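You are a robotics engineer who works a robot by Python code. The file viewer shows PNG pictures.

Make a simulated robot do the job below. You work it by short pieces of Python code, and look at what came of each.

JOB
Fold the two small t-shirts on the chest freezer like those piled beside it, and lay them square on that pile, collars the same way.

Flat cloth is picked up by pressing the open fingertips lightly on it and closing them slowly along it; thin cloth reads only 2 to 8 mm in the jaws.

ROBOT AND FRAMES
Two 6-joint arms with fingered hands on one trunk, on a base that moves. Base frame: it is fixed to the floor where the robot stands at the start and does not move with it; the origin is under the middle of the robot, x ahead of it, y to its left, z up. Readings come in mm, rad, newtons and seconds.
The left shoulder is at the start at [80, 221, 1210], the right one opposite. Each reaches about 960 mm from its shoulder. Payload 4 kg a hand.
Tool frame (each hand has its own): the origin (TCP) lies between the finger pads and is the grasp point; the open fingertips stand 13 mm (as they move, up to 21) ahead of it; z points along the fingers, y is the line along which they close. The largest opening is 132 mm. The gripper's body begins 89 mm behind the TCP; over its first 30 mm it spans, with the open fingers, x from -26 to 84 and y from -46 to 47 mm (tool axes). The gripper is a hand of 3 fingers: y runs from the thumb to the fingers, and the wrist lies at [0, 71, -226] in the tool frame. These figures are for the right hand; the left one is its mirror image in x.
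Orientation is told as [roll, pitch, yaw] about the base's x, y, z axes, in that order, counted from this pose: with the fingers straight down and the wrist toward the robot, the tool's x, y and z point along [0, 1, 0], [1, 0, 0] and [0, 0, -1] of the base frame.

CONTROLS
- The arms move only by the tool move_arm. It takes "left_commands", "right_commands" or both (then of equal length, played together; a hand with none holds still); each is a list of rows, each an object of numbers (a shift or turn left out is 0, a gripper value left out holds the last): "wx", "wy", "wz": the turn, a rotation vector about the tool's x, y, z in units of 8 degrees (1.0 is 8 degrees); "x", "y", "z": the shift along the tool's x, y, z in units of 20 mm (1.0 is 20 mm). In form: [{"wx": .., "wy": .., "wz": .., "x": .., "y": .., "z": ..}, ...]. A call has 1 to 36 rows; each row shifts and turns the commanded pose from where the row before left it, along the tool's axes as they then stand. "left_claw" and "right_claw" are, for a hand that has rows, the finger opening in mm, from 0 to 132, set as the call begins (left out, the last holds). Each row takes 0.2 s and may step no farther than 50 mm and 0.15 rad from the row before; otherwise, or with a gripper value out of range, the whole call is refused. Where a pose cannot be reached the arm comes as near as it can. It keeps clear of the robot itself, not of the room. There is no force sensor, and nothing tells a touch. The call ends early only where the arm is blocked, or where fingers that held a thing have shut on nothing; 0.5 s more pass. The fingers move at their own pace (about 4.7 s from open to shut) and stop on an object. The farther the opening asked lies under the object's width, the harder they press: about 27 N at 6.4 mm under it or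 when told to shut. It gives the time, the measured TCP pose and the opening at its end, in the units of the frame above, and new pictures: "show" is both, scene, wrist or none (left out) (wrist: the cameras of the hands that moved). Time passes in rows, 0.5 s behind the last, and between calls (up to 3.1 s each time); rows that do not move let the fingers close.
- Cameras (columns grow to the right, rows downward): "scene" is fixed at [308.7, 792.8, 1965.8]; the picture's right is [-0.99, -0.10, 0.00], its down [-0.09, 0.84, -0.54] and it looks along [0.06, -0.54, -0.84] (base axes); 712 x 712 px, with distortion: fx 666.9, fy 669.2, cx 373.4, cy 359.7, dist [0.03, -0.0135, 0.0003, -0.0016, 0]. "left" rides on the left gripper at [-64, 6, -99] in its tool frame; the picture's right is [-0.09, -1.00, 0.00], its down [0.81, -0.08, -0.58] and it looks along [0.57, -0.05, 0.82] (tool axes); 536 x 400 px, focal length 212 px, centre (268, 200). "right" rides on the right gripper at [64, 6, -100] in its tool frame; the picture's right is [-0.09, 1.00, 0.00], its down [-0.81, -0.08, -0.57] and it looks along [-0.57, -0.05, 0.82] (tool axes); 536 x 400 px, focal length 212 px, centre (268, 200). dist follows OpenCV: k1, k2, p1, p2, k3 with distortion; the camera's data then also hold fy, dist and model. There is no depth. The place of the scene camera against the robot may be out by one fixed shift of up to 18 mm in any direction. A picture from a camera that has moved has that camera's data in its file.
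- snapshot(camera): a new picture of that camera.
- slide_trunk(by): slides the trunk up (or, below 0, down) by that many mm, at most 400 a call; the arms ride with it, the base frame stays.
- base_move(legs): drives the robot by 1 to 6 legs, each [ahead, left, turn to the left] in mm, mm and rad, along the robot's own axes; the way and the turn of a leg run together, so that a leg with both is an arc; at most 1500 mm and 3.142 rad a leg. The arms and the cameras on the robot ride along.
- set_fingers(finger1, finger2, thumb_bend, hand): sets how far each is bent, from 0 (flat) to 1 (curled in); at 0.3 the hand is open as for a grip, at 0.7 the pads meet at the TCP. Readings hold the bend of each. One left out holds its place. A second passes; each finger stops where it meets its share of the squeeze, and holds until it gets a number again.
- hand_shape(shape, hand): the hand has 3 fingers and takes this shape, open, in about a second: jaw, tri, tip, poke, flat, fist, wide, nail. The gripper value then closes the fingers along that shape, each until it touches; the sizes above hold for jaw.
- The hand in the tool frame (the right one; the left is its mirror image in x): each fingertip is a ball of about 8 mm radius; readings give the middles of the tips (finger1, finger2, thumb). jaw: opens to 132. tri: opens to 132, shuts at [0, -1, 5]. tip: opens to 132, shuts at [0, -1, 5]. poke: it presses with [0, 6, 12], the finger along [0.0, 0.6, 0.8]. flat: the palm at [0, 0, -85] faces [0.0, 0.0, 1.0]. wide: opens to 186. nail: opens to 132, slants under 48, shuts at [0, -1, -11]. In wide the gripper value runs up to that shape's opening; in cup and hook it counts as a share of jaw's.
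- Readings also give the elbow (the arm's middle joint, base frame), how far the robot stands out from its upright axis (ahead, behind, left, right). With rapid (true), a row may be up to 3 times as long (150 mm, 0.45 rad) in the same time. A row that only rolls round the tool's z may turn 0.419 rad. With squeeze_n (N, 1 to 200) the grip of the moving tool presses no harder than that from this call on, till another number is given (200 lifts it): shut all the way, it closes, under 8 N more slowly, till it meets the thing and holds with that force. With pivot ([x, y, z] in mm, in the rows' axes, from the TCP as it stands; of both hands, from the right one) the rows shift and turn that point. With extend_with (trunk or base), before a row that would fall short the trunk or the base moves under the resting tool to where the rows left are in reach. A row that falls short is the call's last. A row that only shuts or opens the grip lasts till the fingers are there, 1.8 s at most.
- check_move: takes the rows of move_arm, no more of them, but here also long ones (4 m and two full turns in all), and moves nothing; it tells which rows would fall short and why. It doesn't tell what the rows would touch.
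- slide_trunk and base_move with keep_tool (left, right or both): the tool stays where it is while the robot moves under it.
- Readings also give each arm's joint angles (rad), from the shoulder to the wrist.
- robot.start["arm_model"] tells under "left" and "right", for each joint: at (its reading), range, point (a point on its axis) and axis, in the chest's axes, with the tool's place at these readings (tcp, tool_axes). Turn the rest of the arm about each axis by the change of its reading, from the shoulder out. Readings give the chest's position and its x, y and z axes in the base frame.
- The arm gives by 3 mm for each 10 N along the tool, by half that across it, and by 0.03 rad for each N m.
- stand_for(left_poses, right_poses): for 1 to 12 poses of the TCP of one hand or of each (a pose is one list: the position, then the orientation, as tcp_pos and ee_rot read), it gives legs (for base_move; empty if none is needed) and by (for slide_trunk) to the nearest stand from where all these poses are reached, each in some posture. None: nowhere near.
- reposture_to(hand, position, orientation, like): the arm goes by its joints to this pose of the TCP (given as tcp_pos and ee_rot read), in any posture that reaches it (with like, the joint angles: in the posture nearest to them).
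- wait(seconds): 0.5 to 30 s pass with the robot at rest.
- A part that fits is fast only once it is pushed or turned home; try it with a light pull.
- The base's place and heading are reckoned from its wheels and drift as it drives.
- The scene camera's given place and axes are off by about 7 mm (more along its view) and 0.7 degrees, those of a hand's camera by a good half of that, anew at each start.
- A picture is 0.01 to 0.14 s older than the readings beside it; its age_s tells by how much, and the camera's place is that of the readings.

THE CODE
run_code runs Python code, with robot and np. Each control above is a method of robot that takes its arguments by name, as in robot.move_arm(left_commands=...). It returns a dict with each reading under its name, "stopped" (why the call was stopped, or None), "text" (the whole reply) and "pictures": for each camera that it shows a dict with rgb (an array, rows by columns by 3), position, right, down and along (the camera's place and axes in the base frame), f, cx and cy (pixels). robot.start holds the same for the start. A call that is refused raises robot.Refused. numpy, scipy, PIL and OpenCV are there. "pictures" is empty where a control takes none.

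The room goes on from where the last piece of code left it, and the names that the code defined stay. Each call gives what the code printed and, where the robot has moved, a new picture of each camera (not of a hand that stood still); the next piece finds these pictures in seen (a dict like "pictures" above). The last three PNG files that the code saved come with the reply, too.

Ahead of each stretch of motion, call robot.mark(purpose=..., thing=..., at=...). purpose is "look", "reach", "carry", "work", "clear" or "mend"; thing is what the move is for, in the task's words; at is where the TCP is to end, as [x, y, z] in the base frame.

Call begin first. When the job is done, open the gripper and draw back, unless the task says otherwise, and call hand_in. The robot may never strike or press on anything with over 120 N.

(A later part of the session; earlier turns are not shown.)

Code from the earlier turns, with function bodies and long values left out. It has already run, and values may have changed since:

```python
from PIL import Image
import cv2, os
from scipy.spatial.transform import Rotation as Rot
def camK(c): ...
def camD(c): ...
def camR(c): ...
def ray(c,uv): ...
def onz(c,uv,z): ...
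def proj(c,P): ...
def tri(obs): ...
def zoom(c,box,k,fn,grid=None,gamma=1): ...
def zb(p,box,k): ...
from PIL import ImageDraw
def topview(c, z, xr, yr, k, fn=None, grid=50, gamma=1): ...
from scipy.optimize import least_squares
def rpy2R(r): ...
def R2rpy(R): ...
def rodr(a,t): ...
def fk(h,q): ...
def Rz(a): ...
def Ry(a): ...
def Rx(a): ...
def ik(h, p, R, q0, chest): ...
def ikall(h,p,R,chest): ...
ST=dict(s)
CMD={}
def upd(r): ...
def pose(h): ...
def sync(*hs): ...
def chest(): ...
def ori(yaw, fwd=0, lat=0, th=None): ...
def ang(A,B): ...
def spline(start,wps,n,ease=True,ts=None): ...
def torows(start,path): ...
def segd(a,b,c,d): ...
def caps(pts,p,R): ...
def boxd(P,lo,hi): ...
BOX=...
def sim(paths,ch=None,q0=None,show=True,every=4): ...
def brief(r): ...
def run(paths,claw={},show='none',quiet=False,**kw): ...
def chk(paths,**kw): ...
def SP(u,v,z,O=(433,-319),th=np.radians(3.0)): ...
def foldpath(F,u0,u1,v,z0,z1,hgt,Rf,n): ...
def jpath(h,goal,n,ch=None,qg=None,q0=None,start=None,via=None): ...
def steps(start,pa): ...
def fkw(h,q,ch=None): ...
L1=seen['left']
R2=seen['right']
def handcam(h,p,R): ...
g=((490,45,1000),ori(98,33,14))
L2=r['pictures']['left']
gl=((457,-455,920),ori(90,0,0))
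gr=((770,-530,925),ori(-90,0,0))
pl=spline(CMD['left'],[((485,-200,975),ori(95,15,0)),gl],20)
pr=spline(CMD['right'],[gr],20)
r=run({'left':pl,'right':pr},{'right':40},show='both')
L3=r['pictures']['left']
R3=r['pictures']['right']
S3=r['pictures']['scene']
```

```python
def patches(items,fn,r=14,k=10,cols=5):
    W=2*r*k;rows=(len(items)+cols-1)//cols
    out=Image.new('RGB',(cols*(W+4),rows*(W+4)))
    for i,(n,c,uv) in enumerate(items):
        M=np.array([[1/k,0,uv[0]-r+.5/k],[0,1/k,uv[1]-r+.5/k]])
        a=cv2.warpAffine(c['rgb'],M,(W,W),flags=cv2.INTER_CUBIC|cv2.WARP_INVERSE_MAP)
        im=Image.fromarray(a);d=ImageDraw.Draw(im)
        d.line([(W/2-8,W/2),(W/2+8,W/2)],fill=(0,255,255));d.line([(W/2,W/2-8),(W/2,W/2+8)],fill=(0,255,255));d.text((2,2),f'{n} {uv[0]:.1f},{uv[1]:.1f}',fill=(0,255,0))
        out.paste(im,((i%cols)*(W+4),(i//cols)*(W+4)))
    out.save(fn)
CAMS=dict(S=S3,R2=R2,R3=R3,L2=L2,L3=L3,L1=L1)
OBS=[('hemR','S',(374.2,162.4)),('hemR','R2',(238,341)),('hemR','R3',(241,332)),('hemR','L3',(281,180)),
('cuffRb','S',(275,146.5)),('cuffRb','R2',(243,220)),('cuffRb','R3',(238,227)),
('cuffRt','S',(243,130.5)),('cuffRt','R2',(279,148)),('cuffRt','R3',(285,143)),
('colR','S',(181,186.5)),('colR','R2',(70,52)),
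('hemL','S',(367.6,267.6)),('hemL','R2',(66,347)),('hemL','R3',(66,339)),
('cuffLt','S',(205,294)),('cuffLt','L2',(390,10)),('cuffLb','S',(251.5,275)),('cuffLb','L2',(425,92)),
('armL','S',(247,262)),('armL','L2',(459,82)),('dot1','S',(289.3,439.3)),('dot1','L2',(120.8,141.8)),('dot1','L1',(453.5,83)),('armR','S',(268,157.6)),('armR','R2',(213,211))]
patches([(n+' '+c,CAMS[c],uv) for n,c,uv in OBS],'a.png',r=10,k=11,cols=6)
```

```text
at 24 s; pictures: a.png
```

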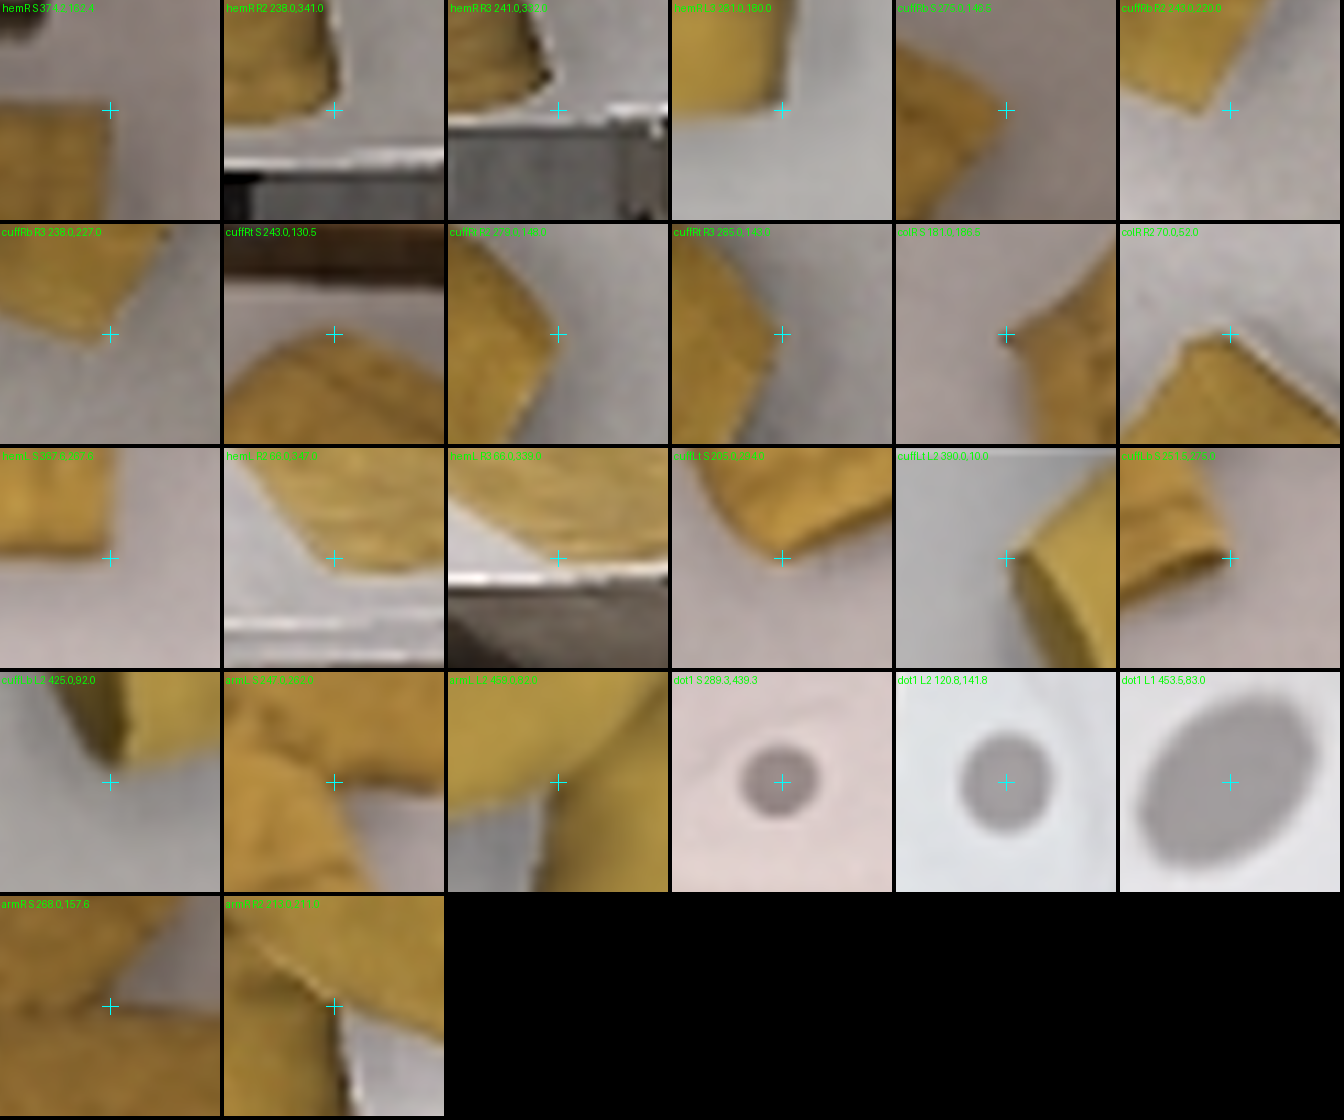

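```python
def tipsw(h,st=None):
    st=st or ST;p=np.array(st[h+'_tcp_pos']);R=rpy2R(st[h+'_ee_rot']);return p+np.array(st[h+'_fingertips'])@R.T
st3=dict(ST)
it=[]
for h,c in(('left',L3),('right',R3)):
    for uv in proj(c,tipsw(h)): it.append((h,c,uv))
for h in('left','right'):
    for uv in proj(S3,tipsw(h)): it.append((h,S3,uv))
patches(it,'a.png',r=20,k=6,cols=6)
```

```text
at 24 s; pictures: a.png
```

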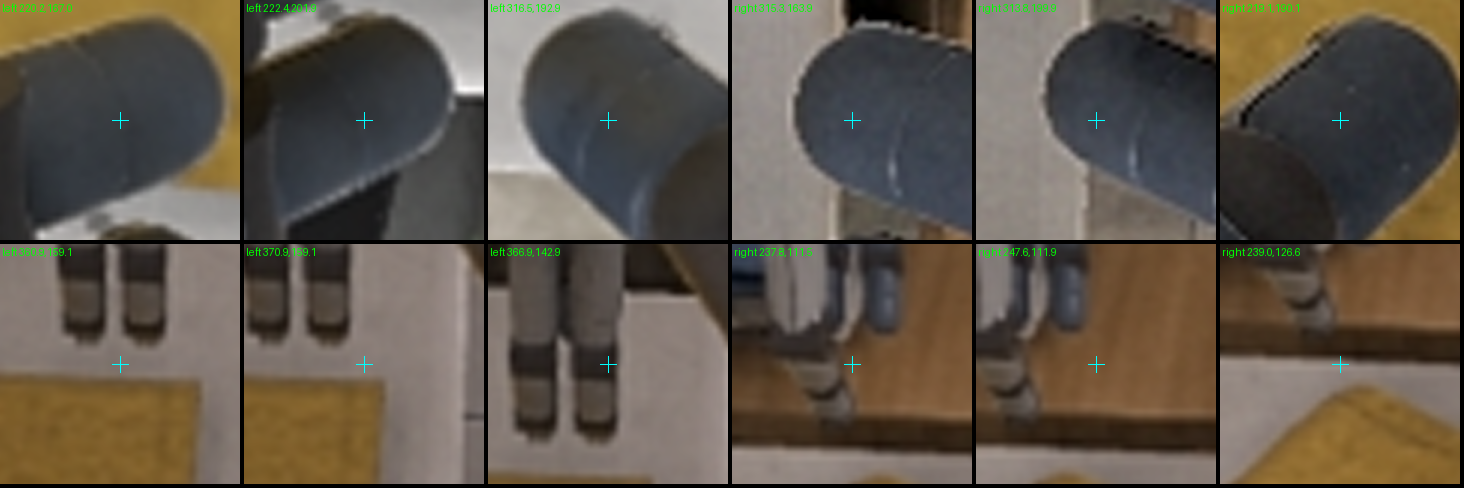

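```python
corr={('hemR','S'):(0.1,-0.7),('hemR','R2'):(0.3,-0.8),('hemR','R3'):(-0.8,-2.6),('hemR','L3'):(0,-0.3),('cuffRb','S'):(0,0.2),('cuffRb','R2'):(-2.8,0.5),('cuffRb','R3'):(-1.6,1.3),
('cuffRt','S'):(-0.5,-1),('cuffRt','R2'):(0.3,0.5),('cuffRt','R3'):(0,0),('colR','S'):(-0.3,0.4),('colR','R2'):(-0.8,0),('hemL','S'):(0.2,0),('hemL','R2'):(-0.3,0.8),('hemL','R3'):(-0.3,0.2),
('cuffLt','S'):(-0.3,0.4),('cuffLt','L2'):(0.5,-0.3),('cuffLb','S'):(0,0),('cuffLb','L2'):(0.7,-0.9),('armL','S'):(0.3,0.5),('armL','L2'):(-1,1),('dot1','S'):(-0.2,0),('armR','S'):(-1.2,0),('armR','R2'):(0.7,0.6)}
O2=[(n,c,np.array(uv)+corr.get((n,c),(0,0))) for n,c,uv in OBS]
off=[(3.8,-3.7),(2.5,-4.5),(-.8,-4.7),(4,-2.3),(4.2,-4),(6.7,-4)]
KN=[]
for i,(h,c) in enumerate((('left','L3'),('right','R3'))):
    T=tipsw(h,st3)
    for j in range(3): KN.append((c,T[j],proj(CAMS[c],T[j])[0]+off[3*i+j]))
for h,j,o in(('left',0,(-6.2,-7.2)),('left',1,(-6,-7.2)),('right',2,(-3.8,-8.2)),('right',1,(-4.8,-8.5))):
    T=tipsw(h,st3)[j];KN.append(('S',T,proj(S3,T)[0]+o))
def adj(c,x):
    R=camR(c);R2_=R@Rot.from_rotvec(x[:3]).as_matrix();d=dict(c);d['position']=np.array(c['position'])+R@x[3:6]
    d['right'],d['down'],d['along']=R2_.T;return d
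names=sorted({o[0] for o in O2})
def unpack(x): return {'S':x[:6],'L':x[6:12],'R':x[12:18]},x[18],dict(zip(names,x[19:].reshape(-1,3)))
def res(x):
    E,zt,P=unpack(x);C={k:adj(c,E[k[0]]) for k,c in CAMS.items()};r=[]
    for n,c,uv in O2: r+=list((proj(C[c],P[n])[0]-uv)/(0.7 if c=='S' else 1.2))
    for c,T,uv in KN: r+=list((proj(C[c],T)[0]-uv)/(1.0 if c=='S' else 2.0))
    r+=list(E['S'][:3]/.012)+list(E['S'][3:]/14)
    for k in'LR': r+=list(E[k][:3]/.007)+list(E[k][3:]/3)
    for n in names: r.append((P[n][2]-zt-(0 if n=='dot1' else 3))/(0.3 if n=='dot1' else 2.5))
    return np.array(r)
x0=np.r_[np.zeros(18),858,np.concatenate([onz(S3,[o[2] for o in O2 if o[0]==n and o[1]=='S'][0],858) for n in names])]
so=least_squares(res,x0,x_scale='jac');E,ZT,PT=unpack(so.x)
print(so.cost,ZT,{k:(np.degrees(v[:3]),v[3:]) for k,v in E.items()});print(PT)
print('sd',np.sqrt(np.linalg.inv(so.jac.T@so.jac)[18,18]));print(so.fun[:2*len(O2)+2*len(KN)].reshape(-1,2).T)
def cal(c,k): return adj(c,E[k])
```

```text
11.043059105917282 849.8437172179576 {'S': (array([-0.49,  0.46, -0.38]), array([  3.36,   5.75, -11.72])), 'L': (array([0.18, 0.05, 0.1 ]), array([-1.02,  3.07, -5.3 ])), 'R': (array([-0.07,  0.22, -0.17]), array([-3.02,  1.99, -2.51]))}
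{'armL': array([ 666.98, -119.77,  852.91]), 'armR': array([ 688.1 , -455.06,  851.92]), 'colR': array([ 869.38, -330.97,  851.62]), 'cuffLb': array([651.25, -87.75, 852.59]), 'cuffLt': array([737.99, -24.5 , 852.77]), 'cuffRb': array([ 674.61, -490.86,  854.75]), 'cuffRt': array([ 768.71, -543.49,  853.6 ]), 'dot1': array([505.32, 285.02, 849.84]), 'hemL': array([ 404.79, -137.71,  852.8 ]), 'hemR': array([ 426.67, -470.39,  852.64])}
sd 1.6403054844684581
[[-0.25  1.07  0.9  -0.96  0.11  0.23 -0.05 -0.82  0.24  0.21  0.35 -0.18  0.36 -0.05 -0.37  0.06  0.04  0.15 -0.02  0.17  0.31 -0.58 -0.39  0.44  0.4  -0.36
  -0.06  0.37  0.13 -0.14 -0.52 -0.74  0.79  0.54 -1.12 -0.05]
 [ 0.01  0.2   0.5  -0.34  0.32  0.26 -0.41  0.72  0.22  0.28 -0.19 -0.15 -0.3  -0.06 -0.49  0.06 -0.05 -0.02 -0.15  0.48 -0.11 -0.05  0.03  0.3  -0.45 -0.32
   0.26  0.15  0.27 -0.31  0.33  0.22 -0.23 -0.14 -0.36  0.02]]
at 24 s; pictures: none, as the robot has not moved
```

```python
ZT=850.
topview(cal(S3,'S'),852,(330,950),(-620,340),1.5,'a.png')
topview(cal(R2,'R'),852,(600,1000),(-850,-250),2,'b.png')
print(tri([(cal(R2,'R'),(369,118)),(cal(R3,'R'),(421,105))]), tri([(cal(R2,'R'),(352,121)),(cal(R3,'R'),(389,104))]),tri([(cal(R2,'R'),(316,201)),(cal(S3,'S'),(275,121))]))
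zoom(R3,(370,0,536,125),7,'c.png',10)
```

```text
(array([ 801.12, -630.84,  878.41]), [0.025625739829186762, 0.025625739829011375]) (array([ 797.  , -623.81,  851.58]), [0.2457255798517708, 0.24572557985172824]) (array([ 696.54, -593.09,  847.18]), [2.4600153836773497, 2.4600153836775838])
at 24 s; pictures: a.png, b.png, c.png
```

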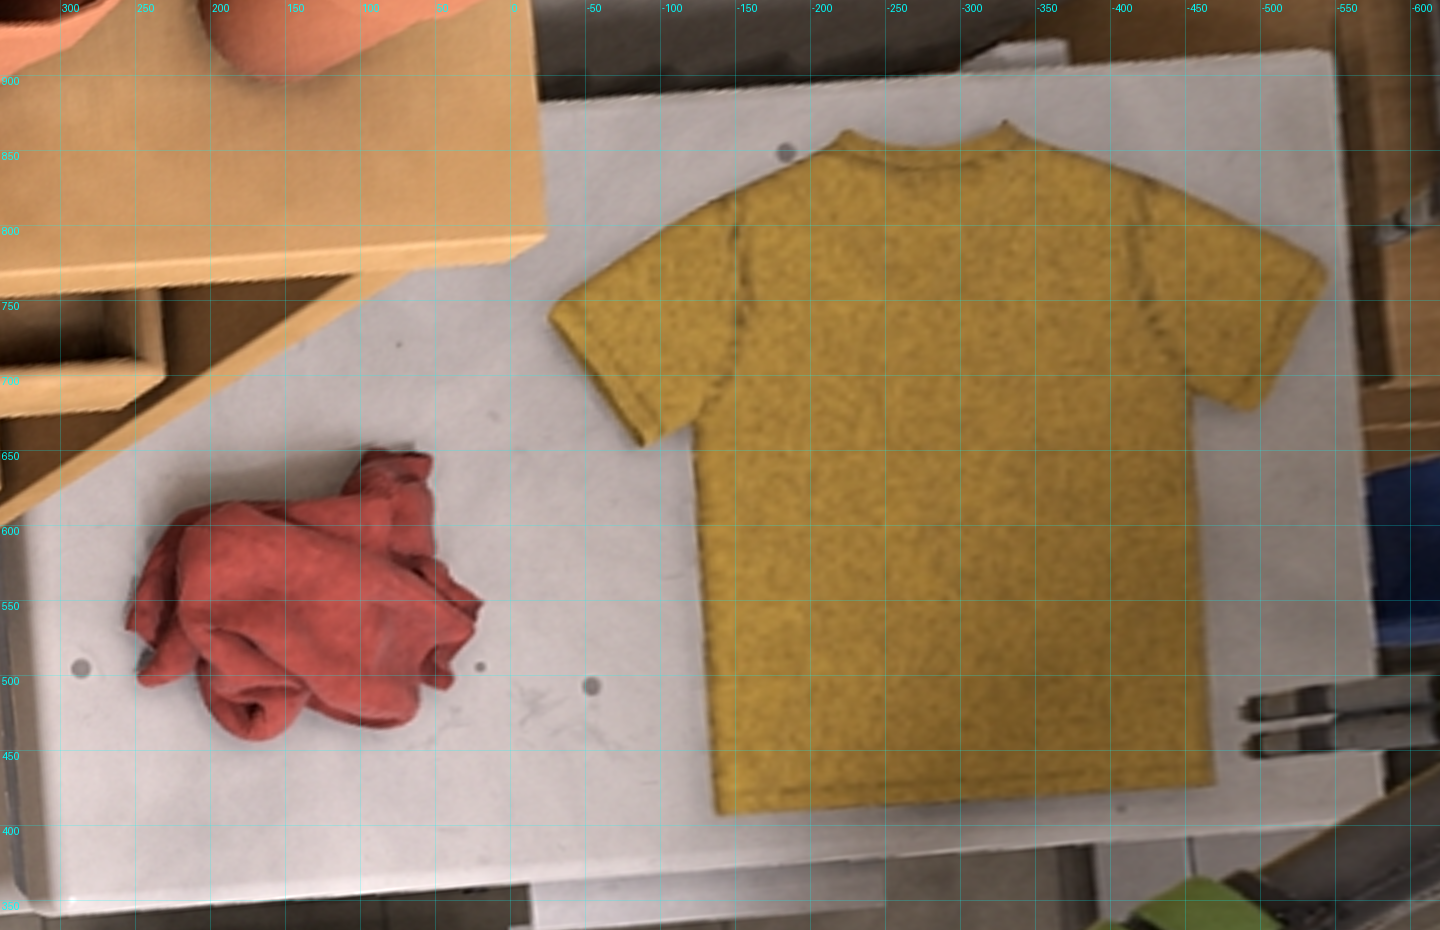

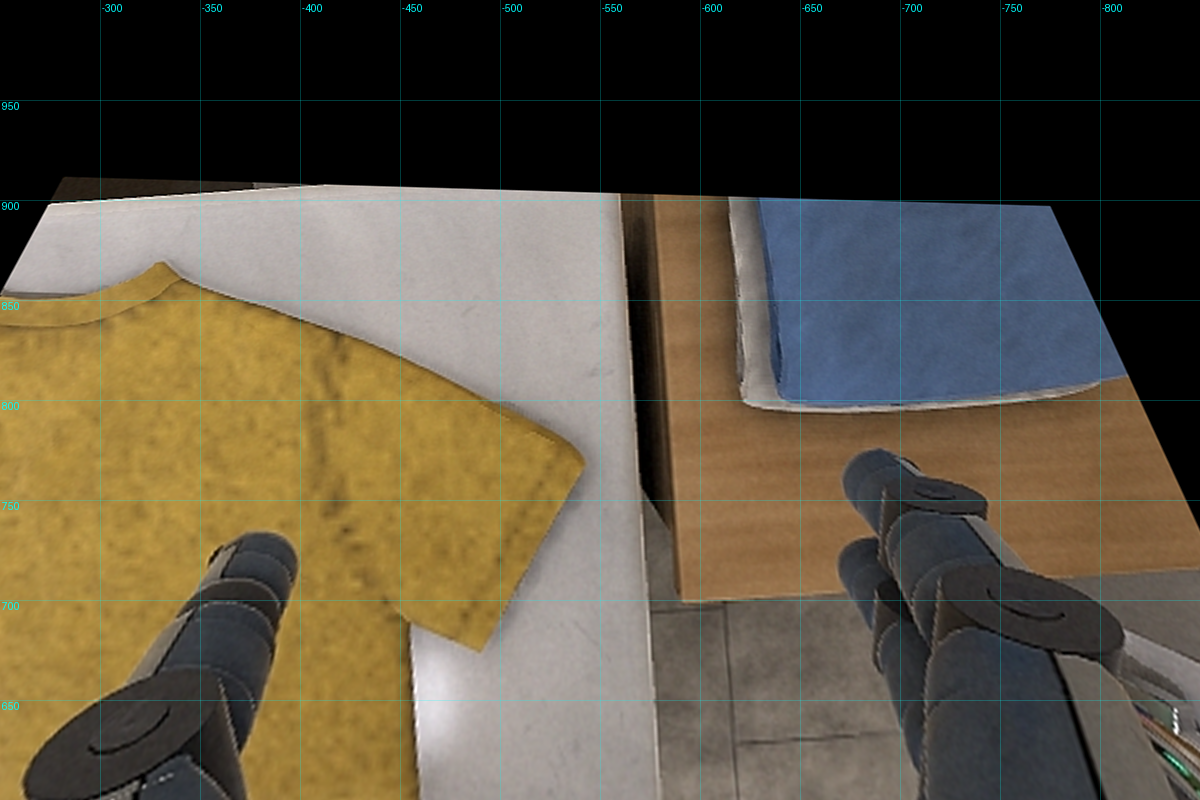

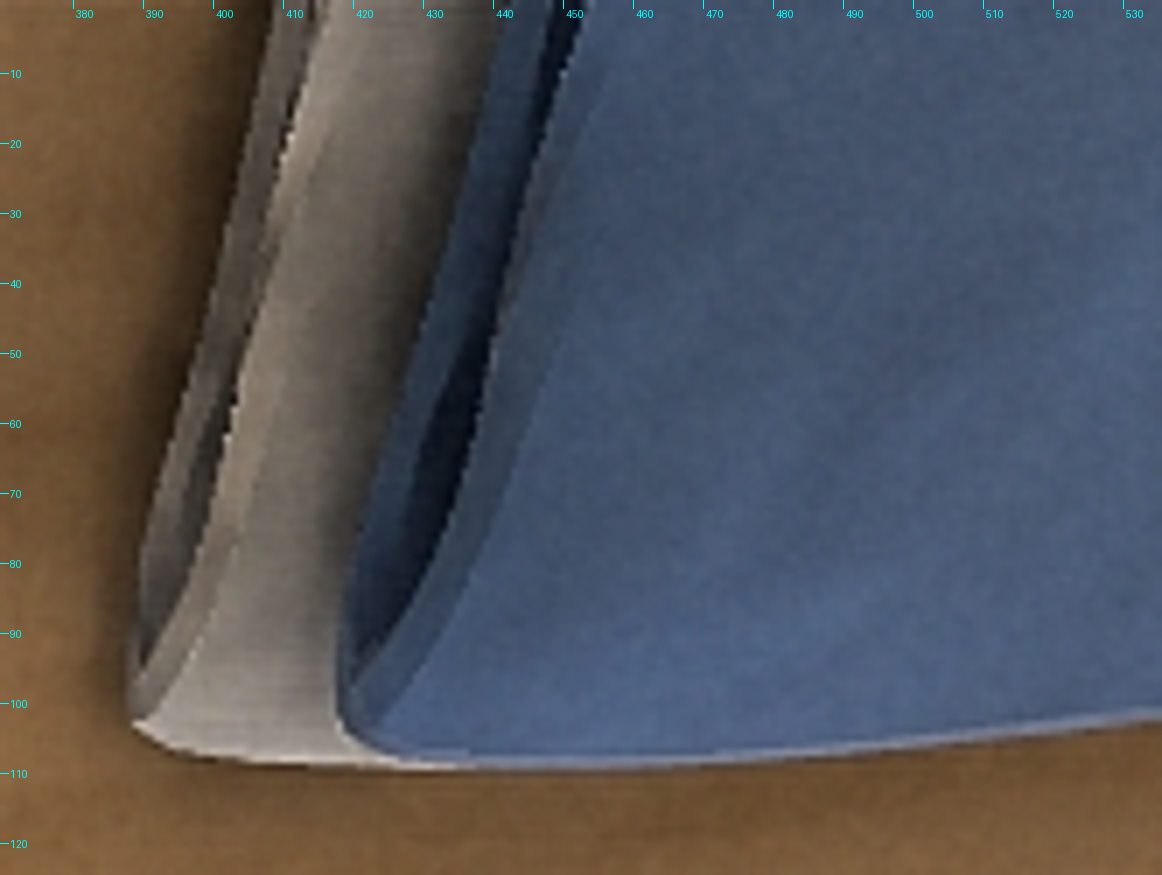

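```python
BOX['freezer']=(np.array([358,-585,0]),np.array([890,320,850]))
def mkframe(O,deg):
    th=np.radians(deg)
    F=lambda u,v,z:np.array([O[0]+v*np.cos(th)-u*np.sin(th),O[1]+v*np.sin(th)+u*np.cos(th),z])
    Fi=lambda p:np.array([-(p[0]-O[0])*np.sin(th)+(p[1]-O[1])*np.cos(th),(p[0]-O[0])*np.cos(th)+(p[1]-O[1])*np.sin(th)])
    return F,Fi
Y,Yi=mkframe((415.7,-304),3.4)
print({k:Yi(v).round() for k,v in PT.items()})
gl=(Y(-137,24,862.5),ori(90));gr=(Y(-217,322,862.5),ori(-90))
pl=spline(CMD['left'],[(gl[0]+[0,0,18],gl[1]),gl],9,ts=[.55,1]);pr=spline(CMD['right'],[(gr[0]+[0,0,18],gr[1]),gr],9,ts=[.55,1])
sim({'left':pl,'right':pr},every=8)
r=run({'left':pl,'right':pr},{'left':36,'right':36},show='wrist')
print(ST['left_bend'],ST['right_bend'])
```

```text
{'armL': array([169., 262.]), 'armR': array([-167.,  263.]), 'colR': array([-54., 451.]), 'cuffLb': array([202., 248.]), 'cuffLt': array([260., 338.]), 'cuffRb': array([-202.,  247.]), 'cuffRt': array([-260.,  338.]), 'dot1': array([583., 124.]), 'hemL': array([167.,  -1.]), 'hemR': array([-167.,    1.])}
 0 | l [ 455 -452  914] q[-0.79  0.24  1.84  0.47 -1.54  2.49] e0 dq0.02 freezer126 | r [ 766 -524  918] q[ 0.17  0.76  1.01  0.71 -1.83  1.56] e0 dq0.02 freezer130  self23 
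 8 | l [ 448 -439  862] q[-0.78  0.16  1.79  0.48 -1.43  2.42] e0 dq0.00 freezer74 | r [ 750 -502  862] q[ 0.13  0.68  0.98  0.7  -1.73  1.52] e0 dq0.01 freezer74  self41 
t 26.6 stopped None
left [ 447.5 -438.9  865.2] dev [-0.28  0.44  2.7 ] rot0.003 open 37.0 q [-0.79  0.17  1.79  0.48 -1.44  2.42] tips [[-12.4, 25.9, 5.8], [12.6, 26.1, 4.8], [0.2, -27.3, 4.3]]
right [ 749.6 -501.6  866.1] dev [-0.4  -0.08  3.6 ] rot0.005 open 34.8 q [ 0.14  0.67  1.01  0.7  -1.75  1.53] tips [[12.4, 25.7, 5.1], [-11.8, 26.5, 5.9], [0.6, -27.0, 4.5]]
[0.59, 0.59, 0.59] [0.59, 0.59, 0.59]
at 27 s; pictures: scene, right, left
```

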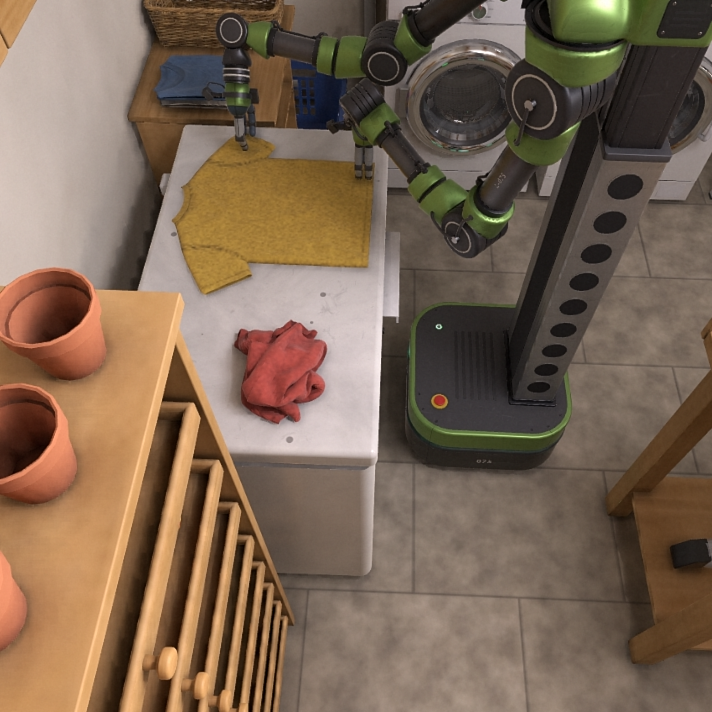

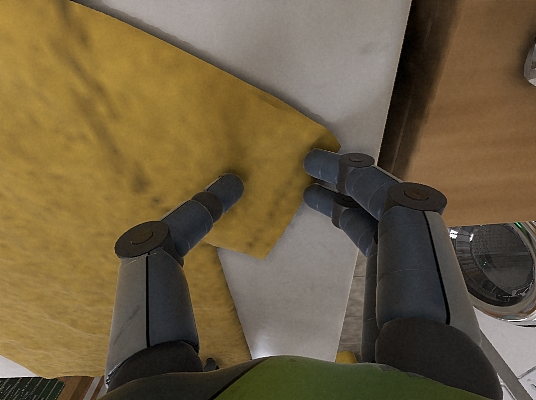

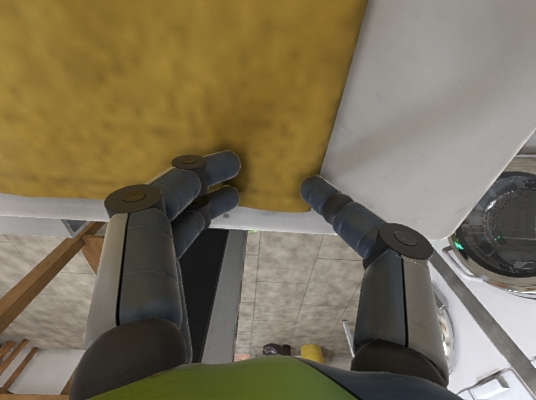

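```python
def lin(start,goal,n,hold=0): return spline(start,[goal],n,ease=False)+[goal]*hold
pl=[(Y(-137+15*min(1,(i+1)/5),24,864.0),ori(90)) for i in range(8)]
pr=[(Y(-217+15*min(1,(i+1)/5),322,864.5),ori(-90)) for i in range(8)]
robot.mark(purpose='work',thing='yellow t-shirt, pinch the right side',at=pl[-1][0].tolist())
r=run({'left':pl,'right':pr},{'left':0,'right':0},show='wrist')
zoom(r['pictures']['left'],(170,90,370,260),4,'a.png');zoom(r['pictures']['right'],(170,90,370,260),4,'b.png')
```

```text
t 28.9 stopped None
left [ 446.3 -424.1  866.2] dev [-0.59  0.26  2.2 ] rot0.004 open 0.0 q [-0.76  0.14  1.83  0.49 -1.46  2.41] tips [[-12.5, 5.2, 6.3], [11.3, 4.5, 6.1], [-0.2, -7.7, 5.2]]
right [ 749.  -486.6  867.5] dev [-0.11 -0.05  3.  ] rot0.004 open 0.0 q [ 0.12  0.67  1.03  0.7  -1.74  1.56] tips [[12.7, 5.6, 6.2], [-12.0, 5.1, 7.1], [-0.2, -9.8, 4.7]]
at 29 s; pictures: scene, right, left, a.png, b.png
```

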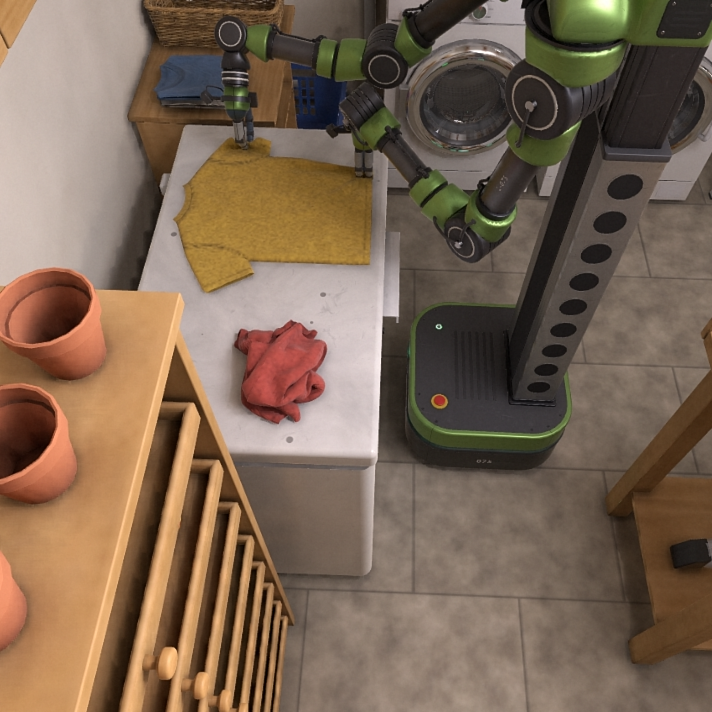

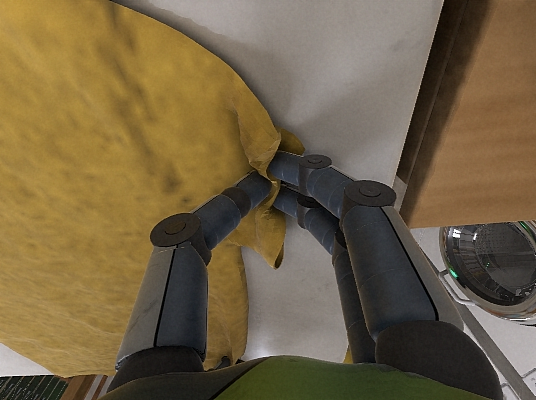

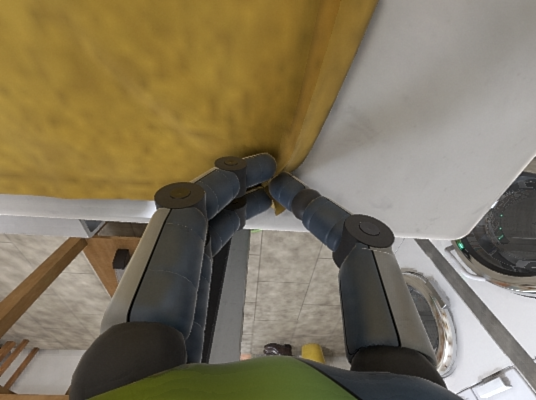

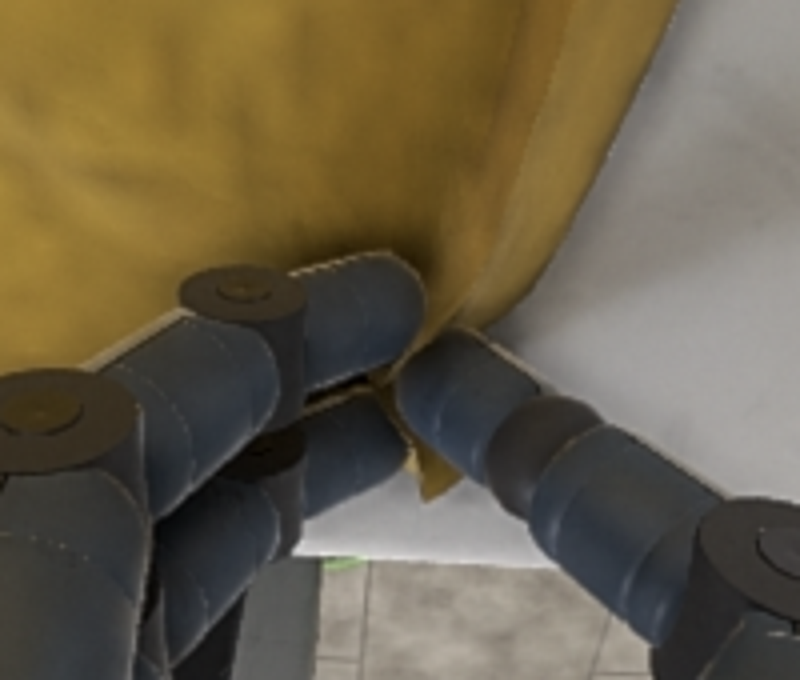

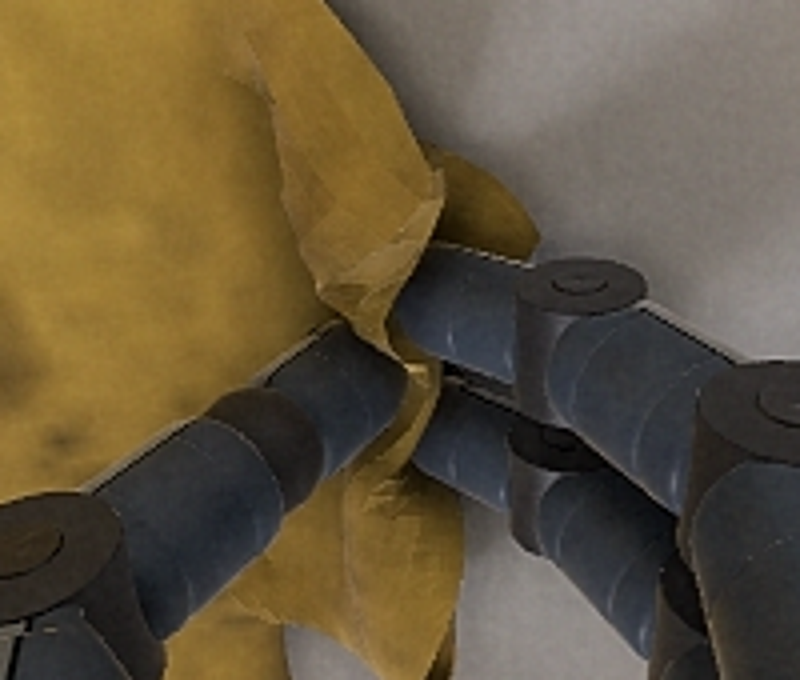

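```python
S4=seen['scene']
topview(cal(S4,'S'),852,(330,950),(-620,20),1.6,'a.png')
```

```text
at 29 s; pictures: a.png
```

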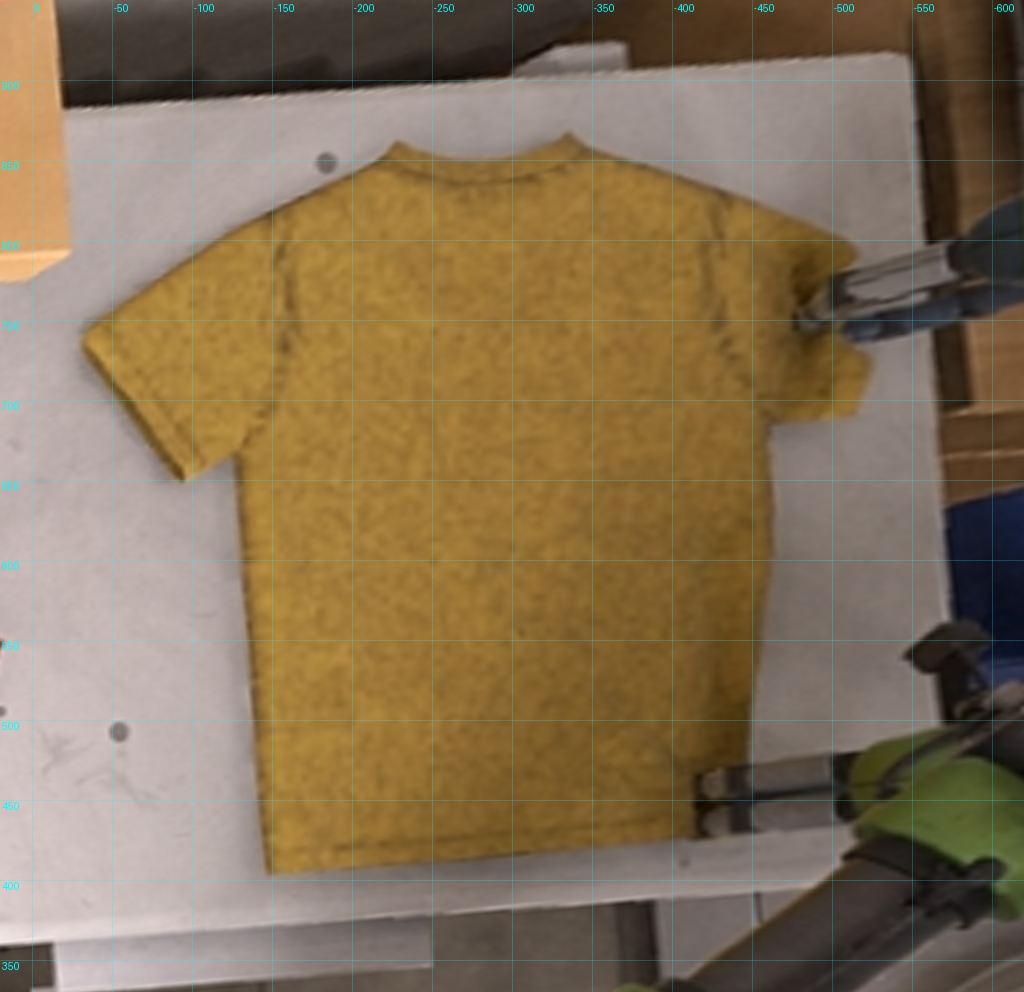

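```python
Y,Yi=mkframe((415,-313),4.0)
a=Yi(CMD['left'][0]);b=Yi(CMD['right'][0]);print(a,b)
N=16
pl=foldpath(Y,a[0],-60,a[1],866,876,20,lambda t:ori(90,0,-35*t),N)
pr=foldpath(Y,b[0],17,b[1],867,880,88,lambda t:ori(-90,12*t,-30*t),N)
sim({'left':pl,'right':pr},every=3);print(steps(CMD['right'],pr))
robot.mark(purpose='work',thing='yellow t-shirt, fold the right side in',at=pr[-1][0].tolist())
r=run({'left':pl[:9],'right':pr[:9]},show='wrist')
```

```text
[-113.32   24.05] [-196.43  321.19]
 0 | l [ 447 -423  869] q[-0.74  0.13  1.84  0.51 -1.45  2.4 ] e0 dq0.02 freezer81 | r [ 749 -482  879] q[ 0.09  0.67  1.05  0.69 -1.75  1.58] e0 dq0.02 freezer91  self45 
 3 | l [ 446 -416  880] q[-0.69  0.08  1.91  0.61 -1.42  2.35] e0 dq0.04 freezer91 | r [ 747 -453  923] q[ 0.01  0.65  1.23  0.61 -1.81  1.7 ] e0 dq0.05 freezer135  self37 
 6 | l [ 445 -403  890] q[-0.61  0.02  1.97  0.75 -1.37  2.27] e0 dq0.05 freezer98 | r [ 743 -401  958] q[-0.12  0.66  1.32  0.48 -1.82  1.81] e0 dq0.05 freezer167  self29 
 9 | l [ 444 -388  890] q[-0.51 -0.06  1.99  0.93 -1.32  2.15] e0 dq0.06 freezer94 | r [ 739 -340  954] q[-0.27  0.68  1.29  0.32 -1.75  1.86] e0 dq0.05 freezer158  self29 
12 | l [ 444 -376  883] q[-0.42 -0.11  1.97  1.1  -1.29  2.  ] e0 dq0.05 freezer81 | r [ 736 -295  917] q[-0.39  0.69  1.15  0.19 -1.61  1.88] e0 dq0.05 freezer117  self39 
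15 | l [ 443 -371  876] q[-0.37 -0.14  1.93  1.22 -1.27  1.89] e0 dq0.04 freezer68 | r [ 734 -274  880] q[-0.45  0.7   1.    0.1  -1.48  1.89] e0 dq0.05 freezer75  self49 
(np.float64(21.40119112439124), 0.04315067422500765)
t 32.1 stopped None
left [ 445.1 -392.4  890.6] dev [ 0.43  0.17 -0.59] rot0.002 open 0.0 q [-0.55 -0.03  2.    0.86 -1.34  2.2 ] tips [[-12.5, 5.2, 6.3], [11.3, 4.5, 6.1], [-0.4, -6.1, 4.4]]
right [ 740.5 -358.8  960.4] dev [0.29 0.47 0.44] rot0.002 open 0.0 q [-0.22  0.66  1.34  0.38 -1.8   1.85] tips [[11.1, 4.9, 5.0], [-12.0, 5.1, 7.1], [-0.2, -6.9, 3.5]]
at 32 s; pictures: scene, right, left
```

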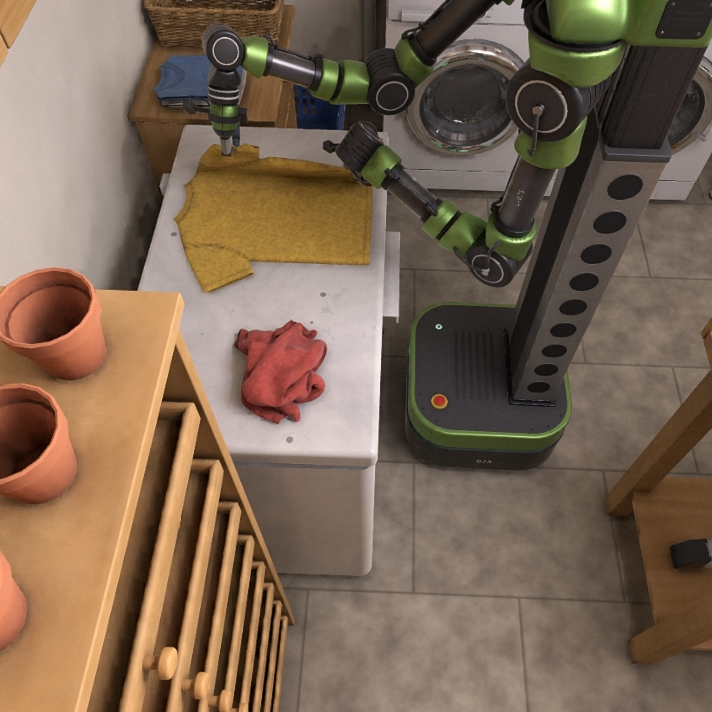

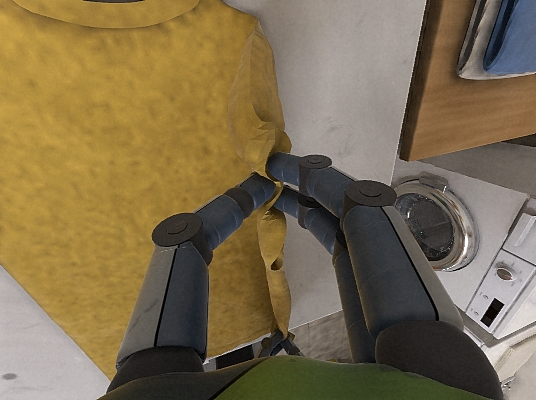

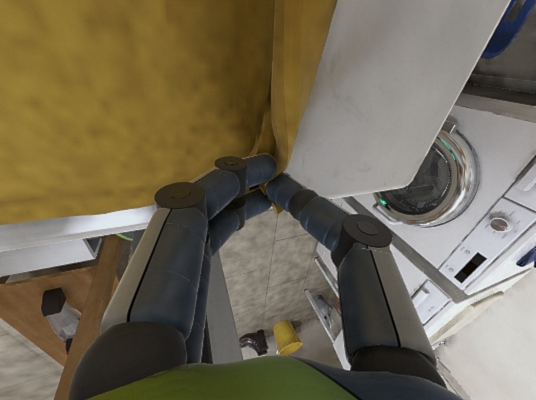

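```python
r=run({'left':pl[9:],'right':pr[9:]},show='both')
def tv(c,k='S',z=856,xr=(330,950),yr=(-620,20),s=1.6,fn='a.png',**kw): return topview(cal(c,k),z,xr,yr,s,fn,**kw)
tv(r['pictures']['scene'])
```

```text
t 34.8 stopped None
left [ 443.5 -370.8  876.2] dev [0.33 0.38 0.2 ] rot0.002 open 0.0 q [-0.38 -0.14  1.93  1.22 -1.27  1.9 ] tips [[-12.5, 5.2, 6.3], [11.3, 4.5, 6.1], [-0.4, -6.1, 4.4]]
right [ 735.2 -274.1  880.2] dev [ 0.98 -0.46  0.2 ] rot0.002 open 0.0 q [-0.44  0.69  1.03  0.1  -1.49  1.89] tips [[11.7, 4.5, 6.2], [-12.0, 5.1, 7.1], [-0.2, -6.9, 3.5]]
at 35 s; pictures: scene, right, left, a.png
```

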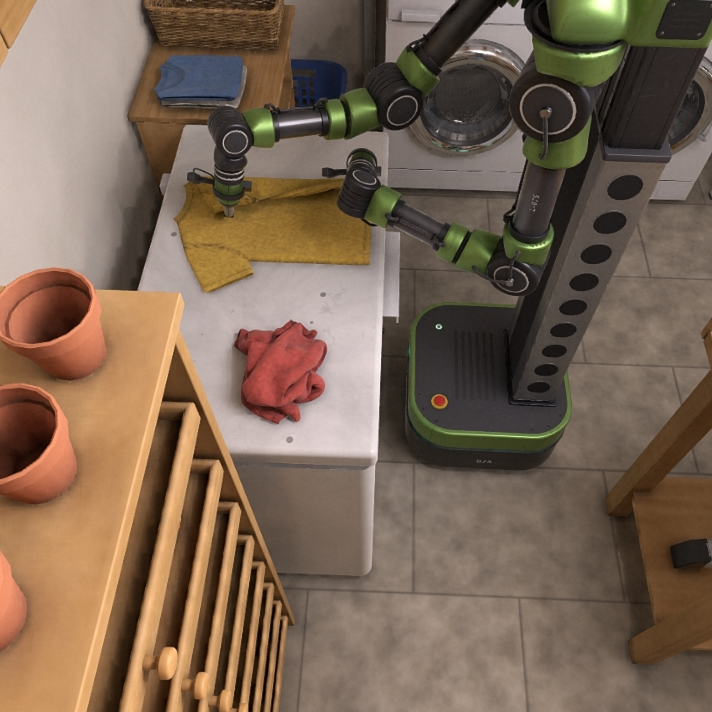

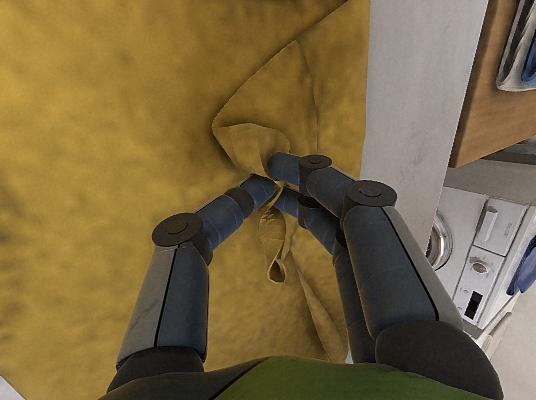

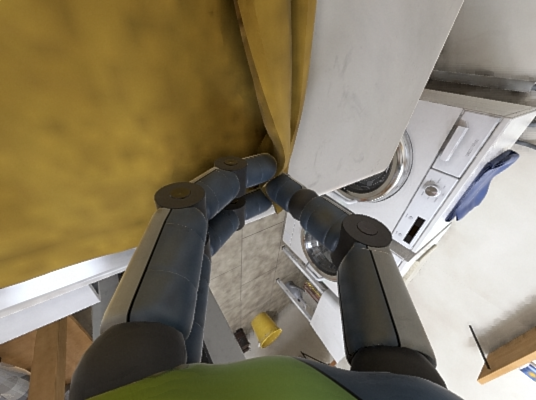

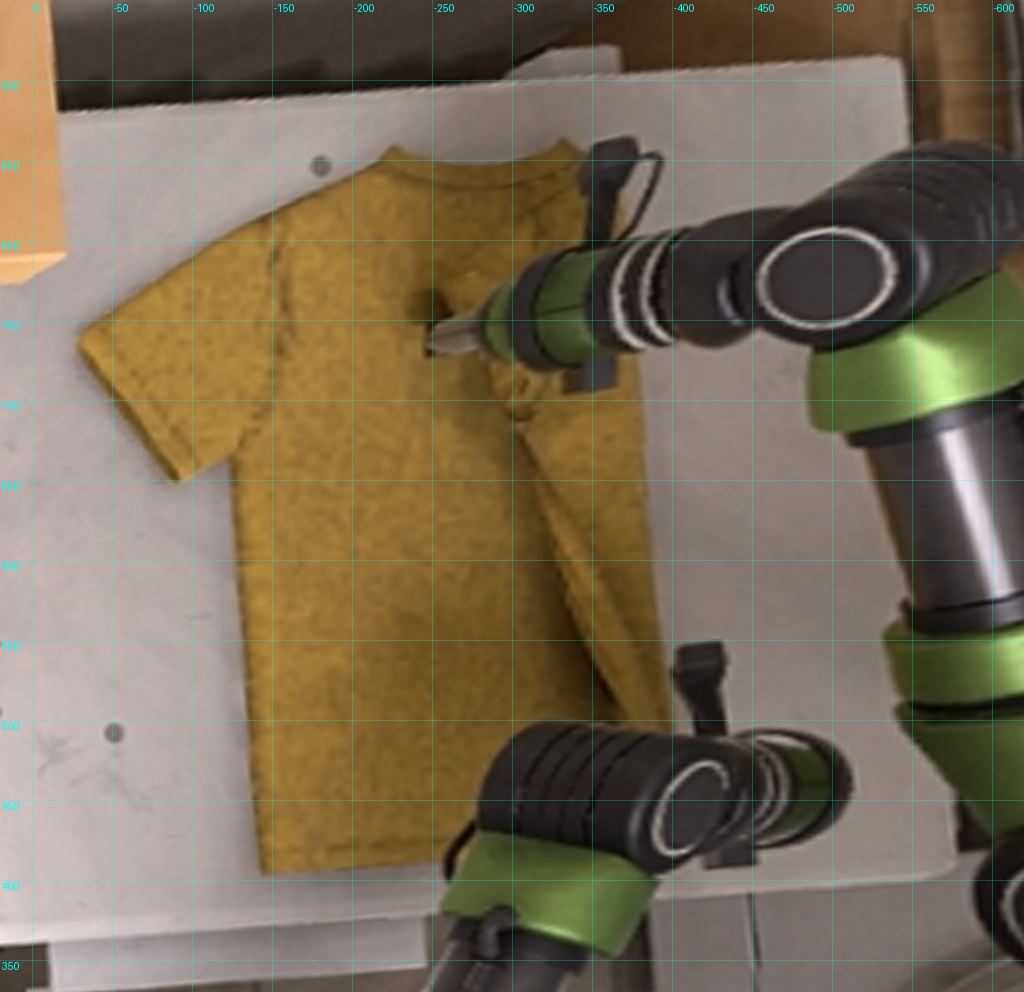

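```python
a=Yi(CMD['left'][0]);b=Yi(CMD['right'][0])
pl=spline(CMD['left'],[(Y(a[0]+18,a[1],878),ori(90,0,-12))],6);pr=spline(CMD['right'],[(Y(b[0]+18,b[1],880),ori(-90,8,-12))],6)
sim({'left':pl,'right':pr},every=5)
robot.mark(purpose='clear',thing='yellow t-shirt, right side',at=pr[-1][0].tolist())
r=run({'left':pl,'right':pr},{'left':36,'right':36},show='both')
```

```text
0 | l [ 443 -369  876] q[-0.39 -0.13  1.95  1.16 -1.28  1.94] e0 dq0.05 freezer71 | r [ 734 -272  880] q[-0.43  0.7   1.02  0.14 -1.48  1.89] e0 dq0.04 freezer77  self46 
 5 | l [ 442 -353  878] q[-0.52 -0.05  2.02  0.76 -1.45  2.21] e0 dq0.05 freezer88 | r [ 733 -256  880] q[-0.35  0.68  1.06  0.42 -1.46  1.87] e0 dq0.04 freezer89  self25 
t 36.5 stopped None
left [ 442.4 -353.4  878. ] dev [ 0.48 -0.18  0.  ] rot0.003 open 36.6 q [-0.52 -0.04  2.03  0.76 -1.45  2.21] tips [[-11.7, 26.5, 5.3], [11.8, 26.3, 5.1], [-0.2, -26.7, 5.0]]
right [ 734.  -256.2  880.2] dev [ 1.03 -0.52  0.2 ] rot0.002 open 37.0 q [-0.35  0.67  1.09  0.42 -1.47  1.87] tips [[12.4, 25.8, 5.0], [-11.9, 26.2, 5.1], [0.0, -26.5, 4.0]]
at 37 s; pictures: scene, right, left
```

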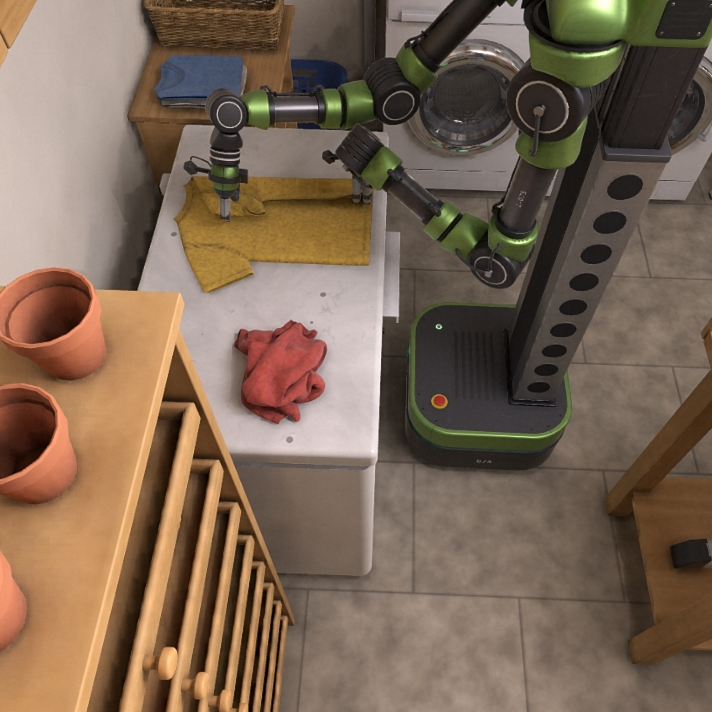

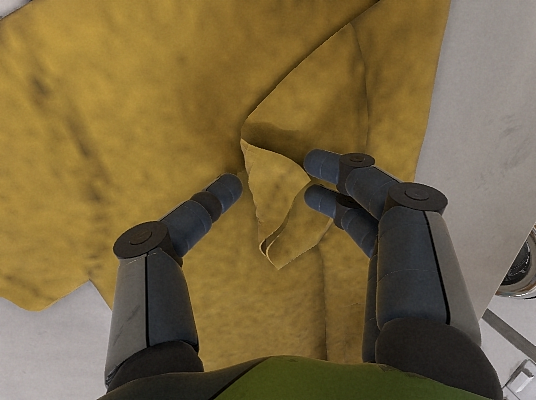

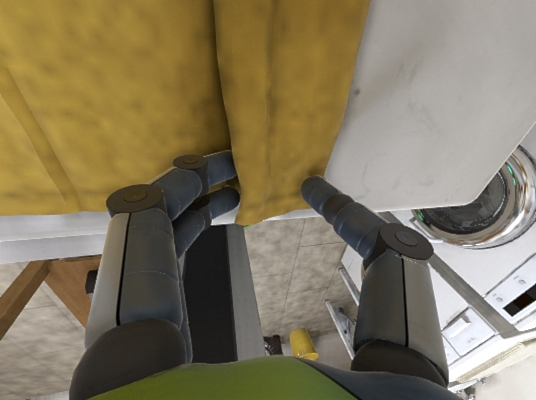

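```python
a=Yi(CMD['left'][0]);b=Yi(CMD['right'][0]);print(a,b)
pl=spline(CMD['left'],[(Y(a[0]+40,a[1],880),ori(90,0,-8)),(Y(a[0]+95,a[1]+5,915),ori(90,5,-5))],9)
pr=spline(CMD['right'],[(Y(b[0]+25,b[1],875),ori(-90,5,-8)),(Y(b[0]+70,b[1]+5,875),ori(-90,5,-5)),(Y(b[0]+90,b[1],905),ori(-90,8,-5))],9)
sim({'left':pl,'right':pr},every=2)
```

```text
[-42.    24.05] [ 35.   321.19]
 0 | l [ 441 -345  878] q[-0.5  -0.05  2.03  0.76 -1.47  2.21] e0 dq0.02 freezer88 | r [ 732 -249  878] q[-0.36  0.69  1.04  0.44 -1.45  1.87] e0 dq0.05 freezer87  self30 
 2 | l [ 439 -322  879] q[-0.47 -0.07  2.06  0.74 -1.53  2.2 ] e0 dq0.03 freezer90 | r [ 731 -225  875] q[-0.37  0.73  0.94  0.5  -1.41  1.88] e0 dq0.05 freezer86  self43 
 4 | l [ 439 -295  885] q[-0.42 -0.09  2.12  0.72 -1.58  2.17] e0 dq0.03 freezer96 | r [ 733 -194  875] q[-0.4   0.78  0.85  0.53 -1.34  1.88] e0 dq0.05 freezer86  self52 
 6 | l [ 440 -272  901] q[-0.37 -0.11  2.19  0.71 -1.64  2.15] e0 dq0.03 freezer112 | r [ 731 -174  884] q[-0.43  0.79  0.87  0.53 -1.32  1.9 ] e0 dq0.04 freezer95  self51 
 8 | l [ 440 -258  915] q[-0.35 -0.11  2.24  0.7  -1.68  2.14] e0 dq0.02 freezer126 | r [ 727 -166  905] q[-0.45  0.77  0.96  0.51 -1.36  1.94] e0 dq0.04 freezer116  self47
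at 37 s; pictures: none, as the robot has not moved
```

```python
r=run({'left':pl,'right':pr},show='both')
tv(r['pictures']['scene'])
```

```text
t 39.1 stopped None
left [ 440.6 -257.7  914.5] dev [ 0.32  0.4  -0.5 ] rot0.007 open 36.6 q [-0.35 -0.11  2.24  0.7  -1.69  2.14] tips [[-11.7, 26.5, 5.3], [11.8, 26.3, 5.1], [-0.2, -26.7, 5.0]]
right [ 727.7 -166.5  904.7] dev [ 1.01 -0.6  -0.3 ] rot0.009 open 37.0 q [-0.44  0.76  0.98  0.5  -1.37  1.96] tips [[12.4, 25.8, 5.0], [-11.9, 26.2, 5.1], [0.0, -26.5, 4.0]]
at 39 s; pictures: scene, right, left, a.png
```

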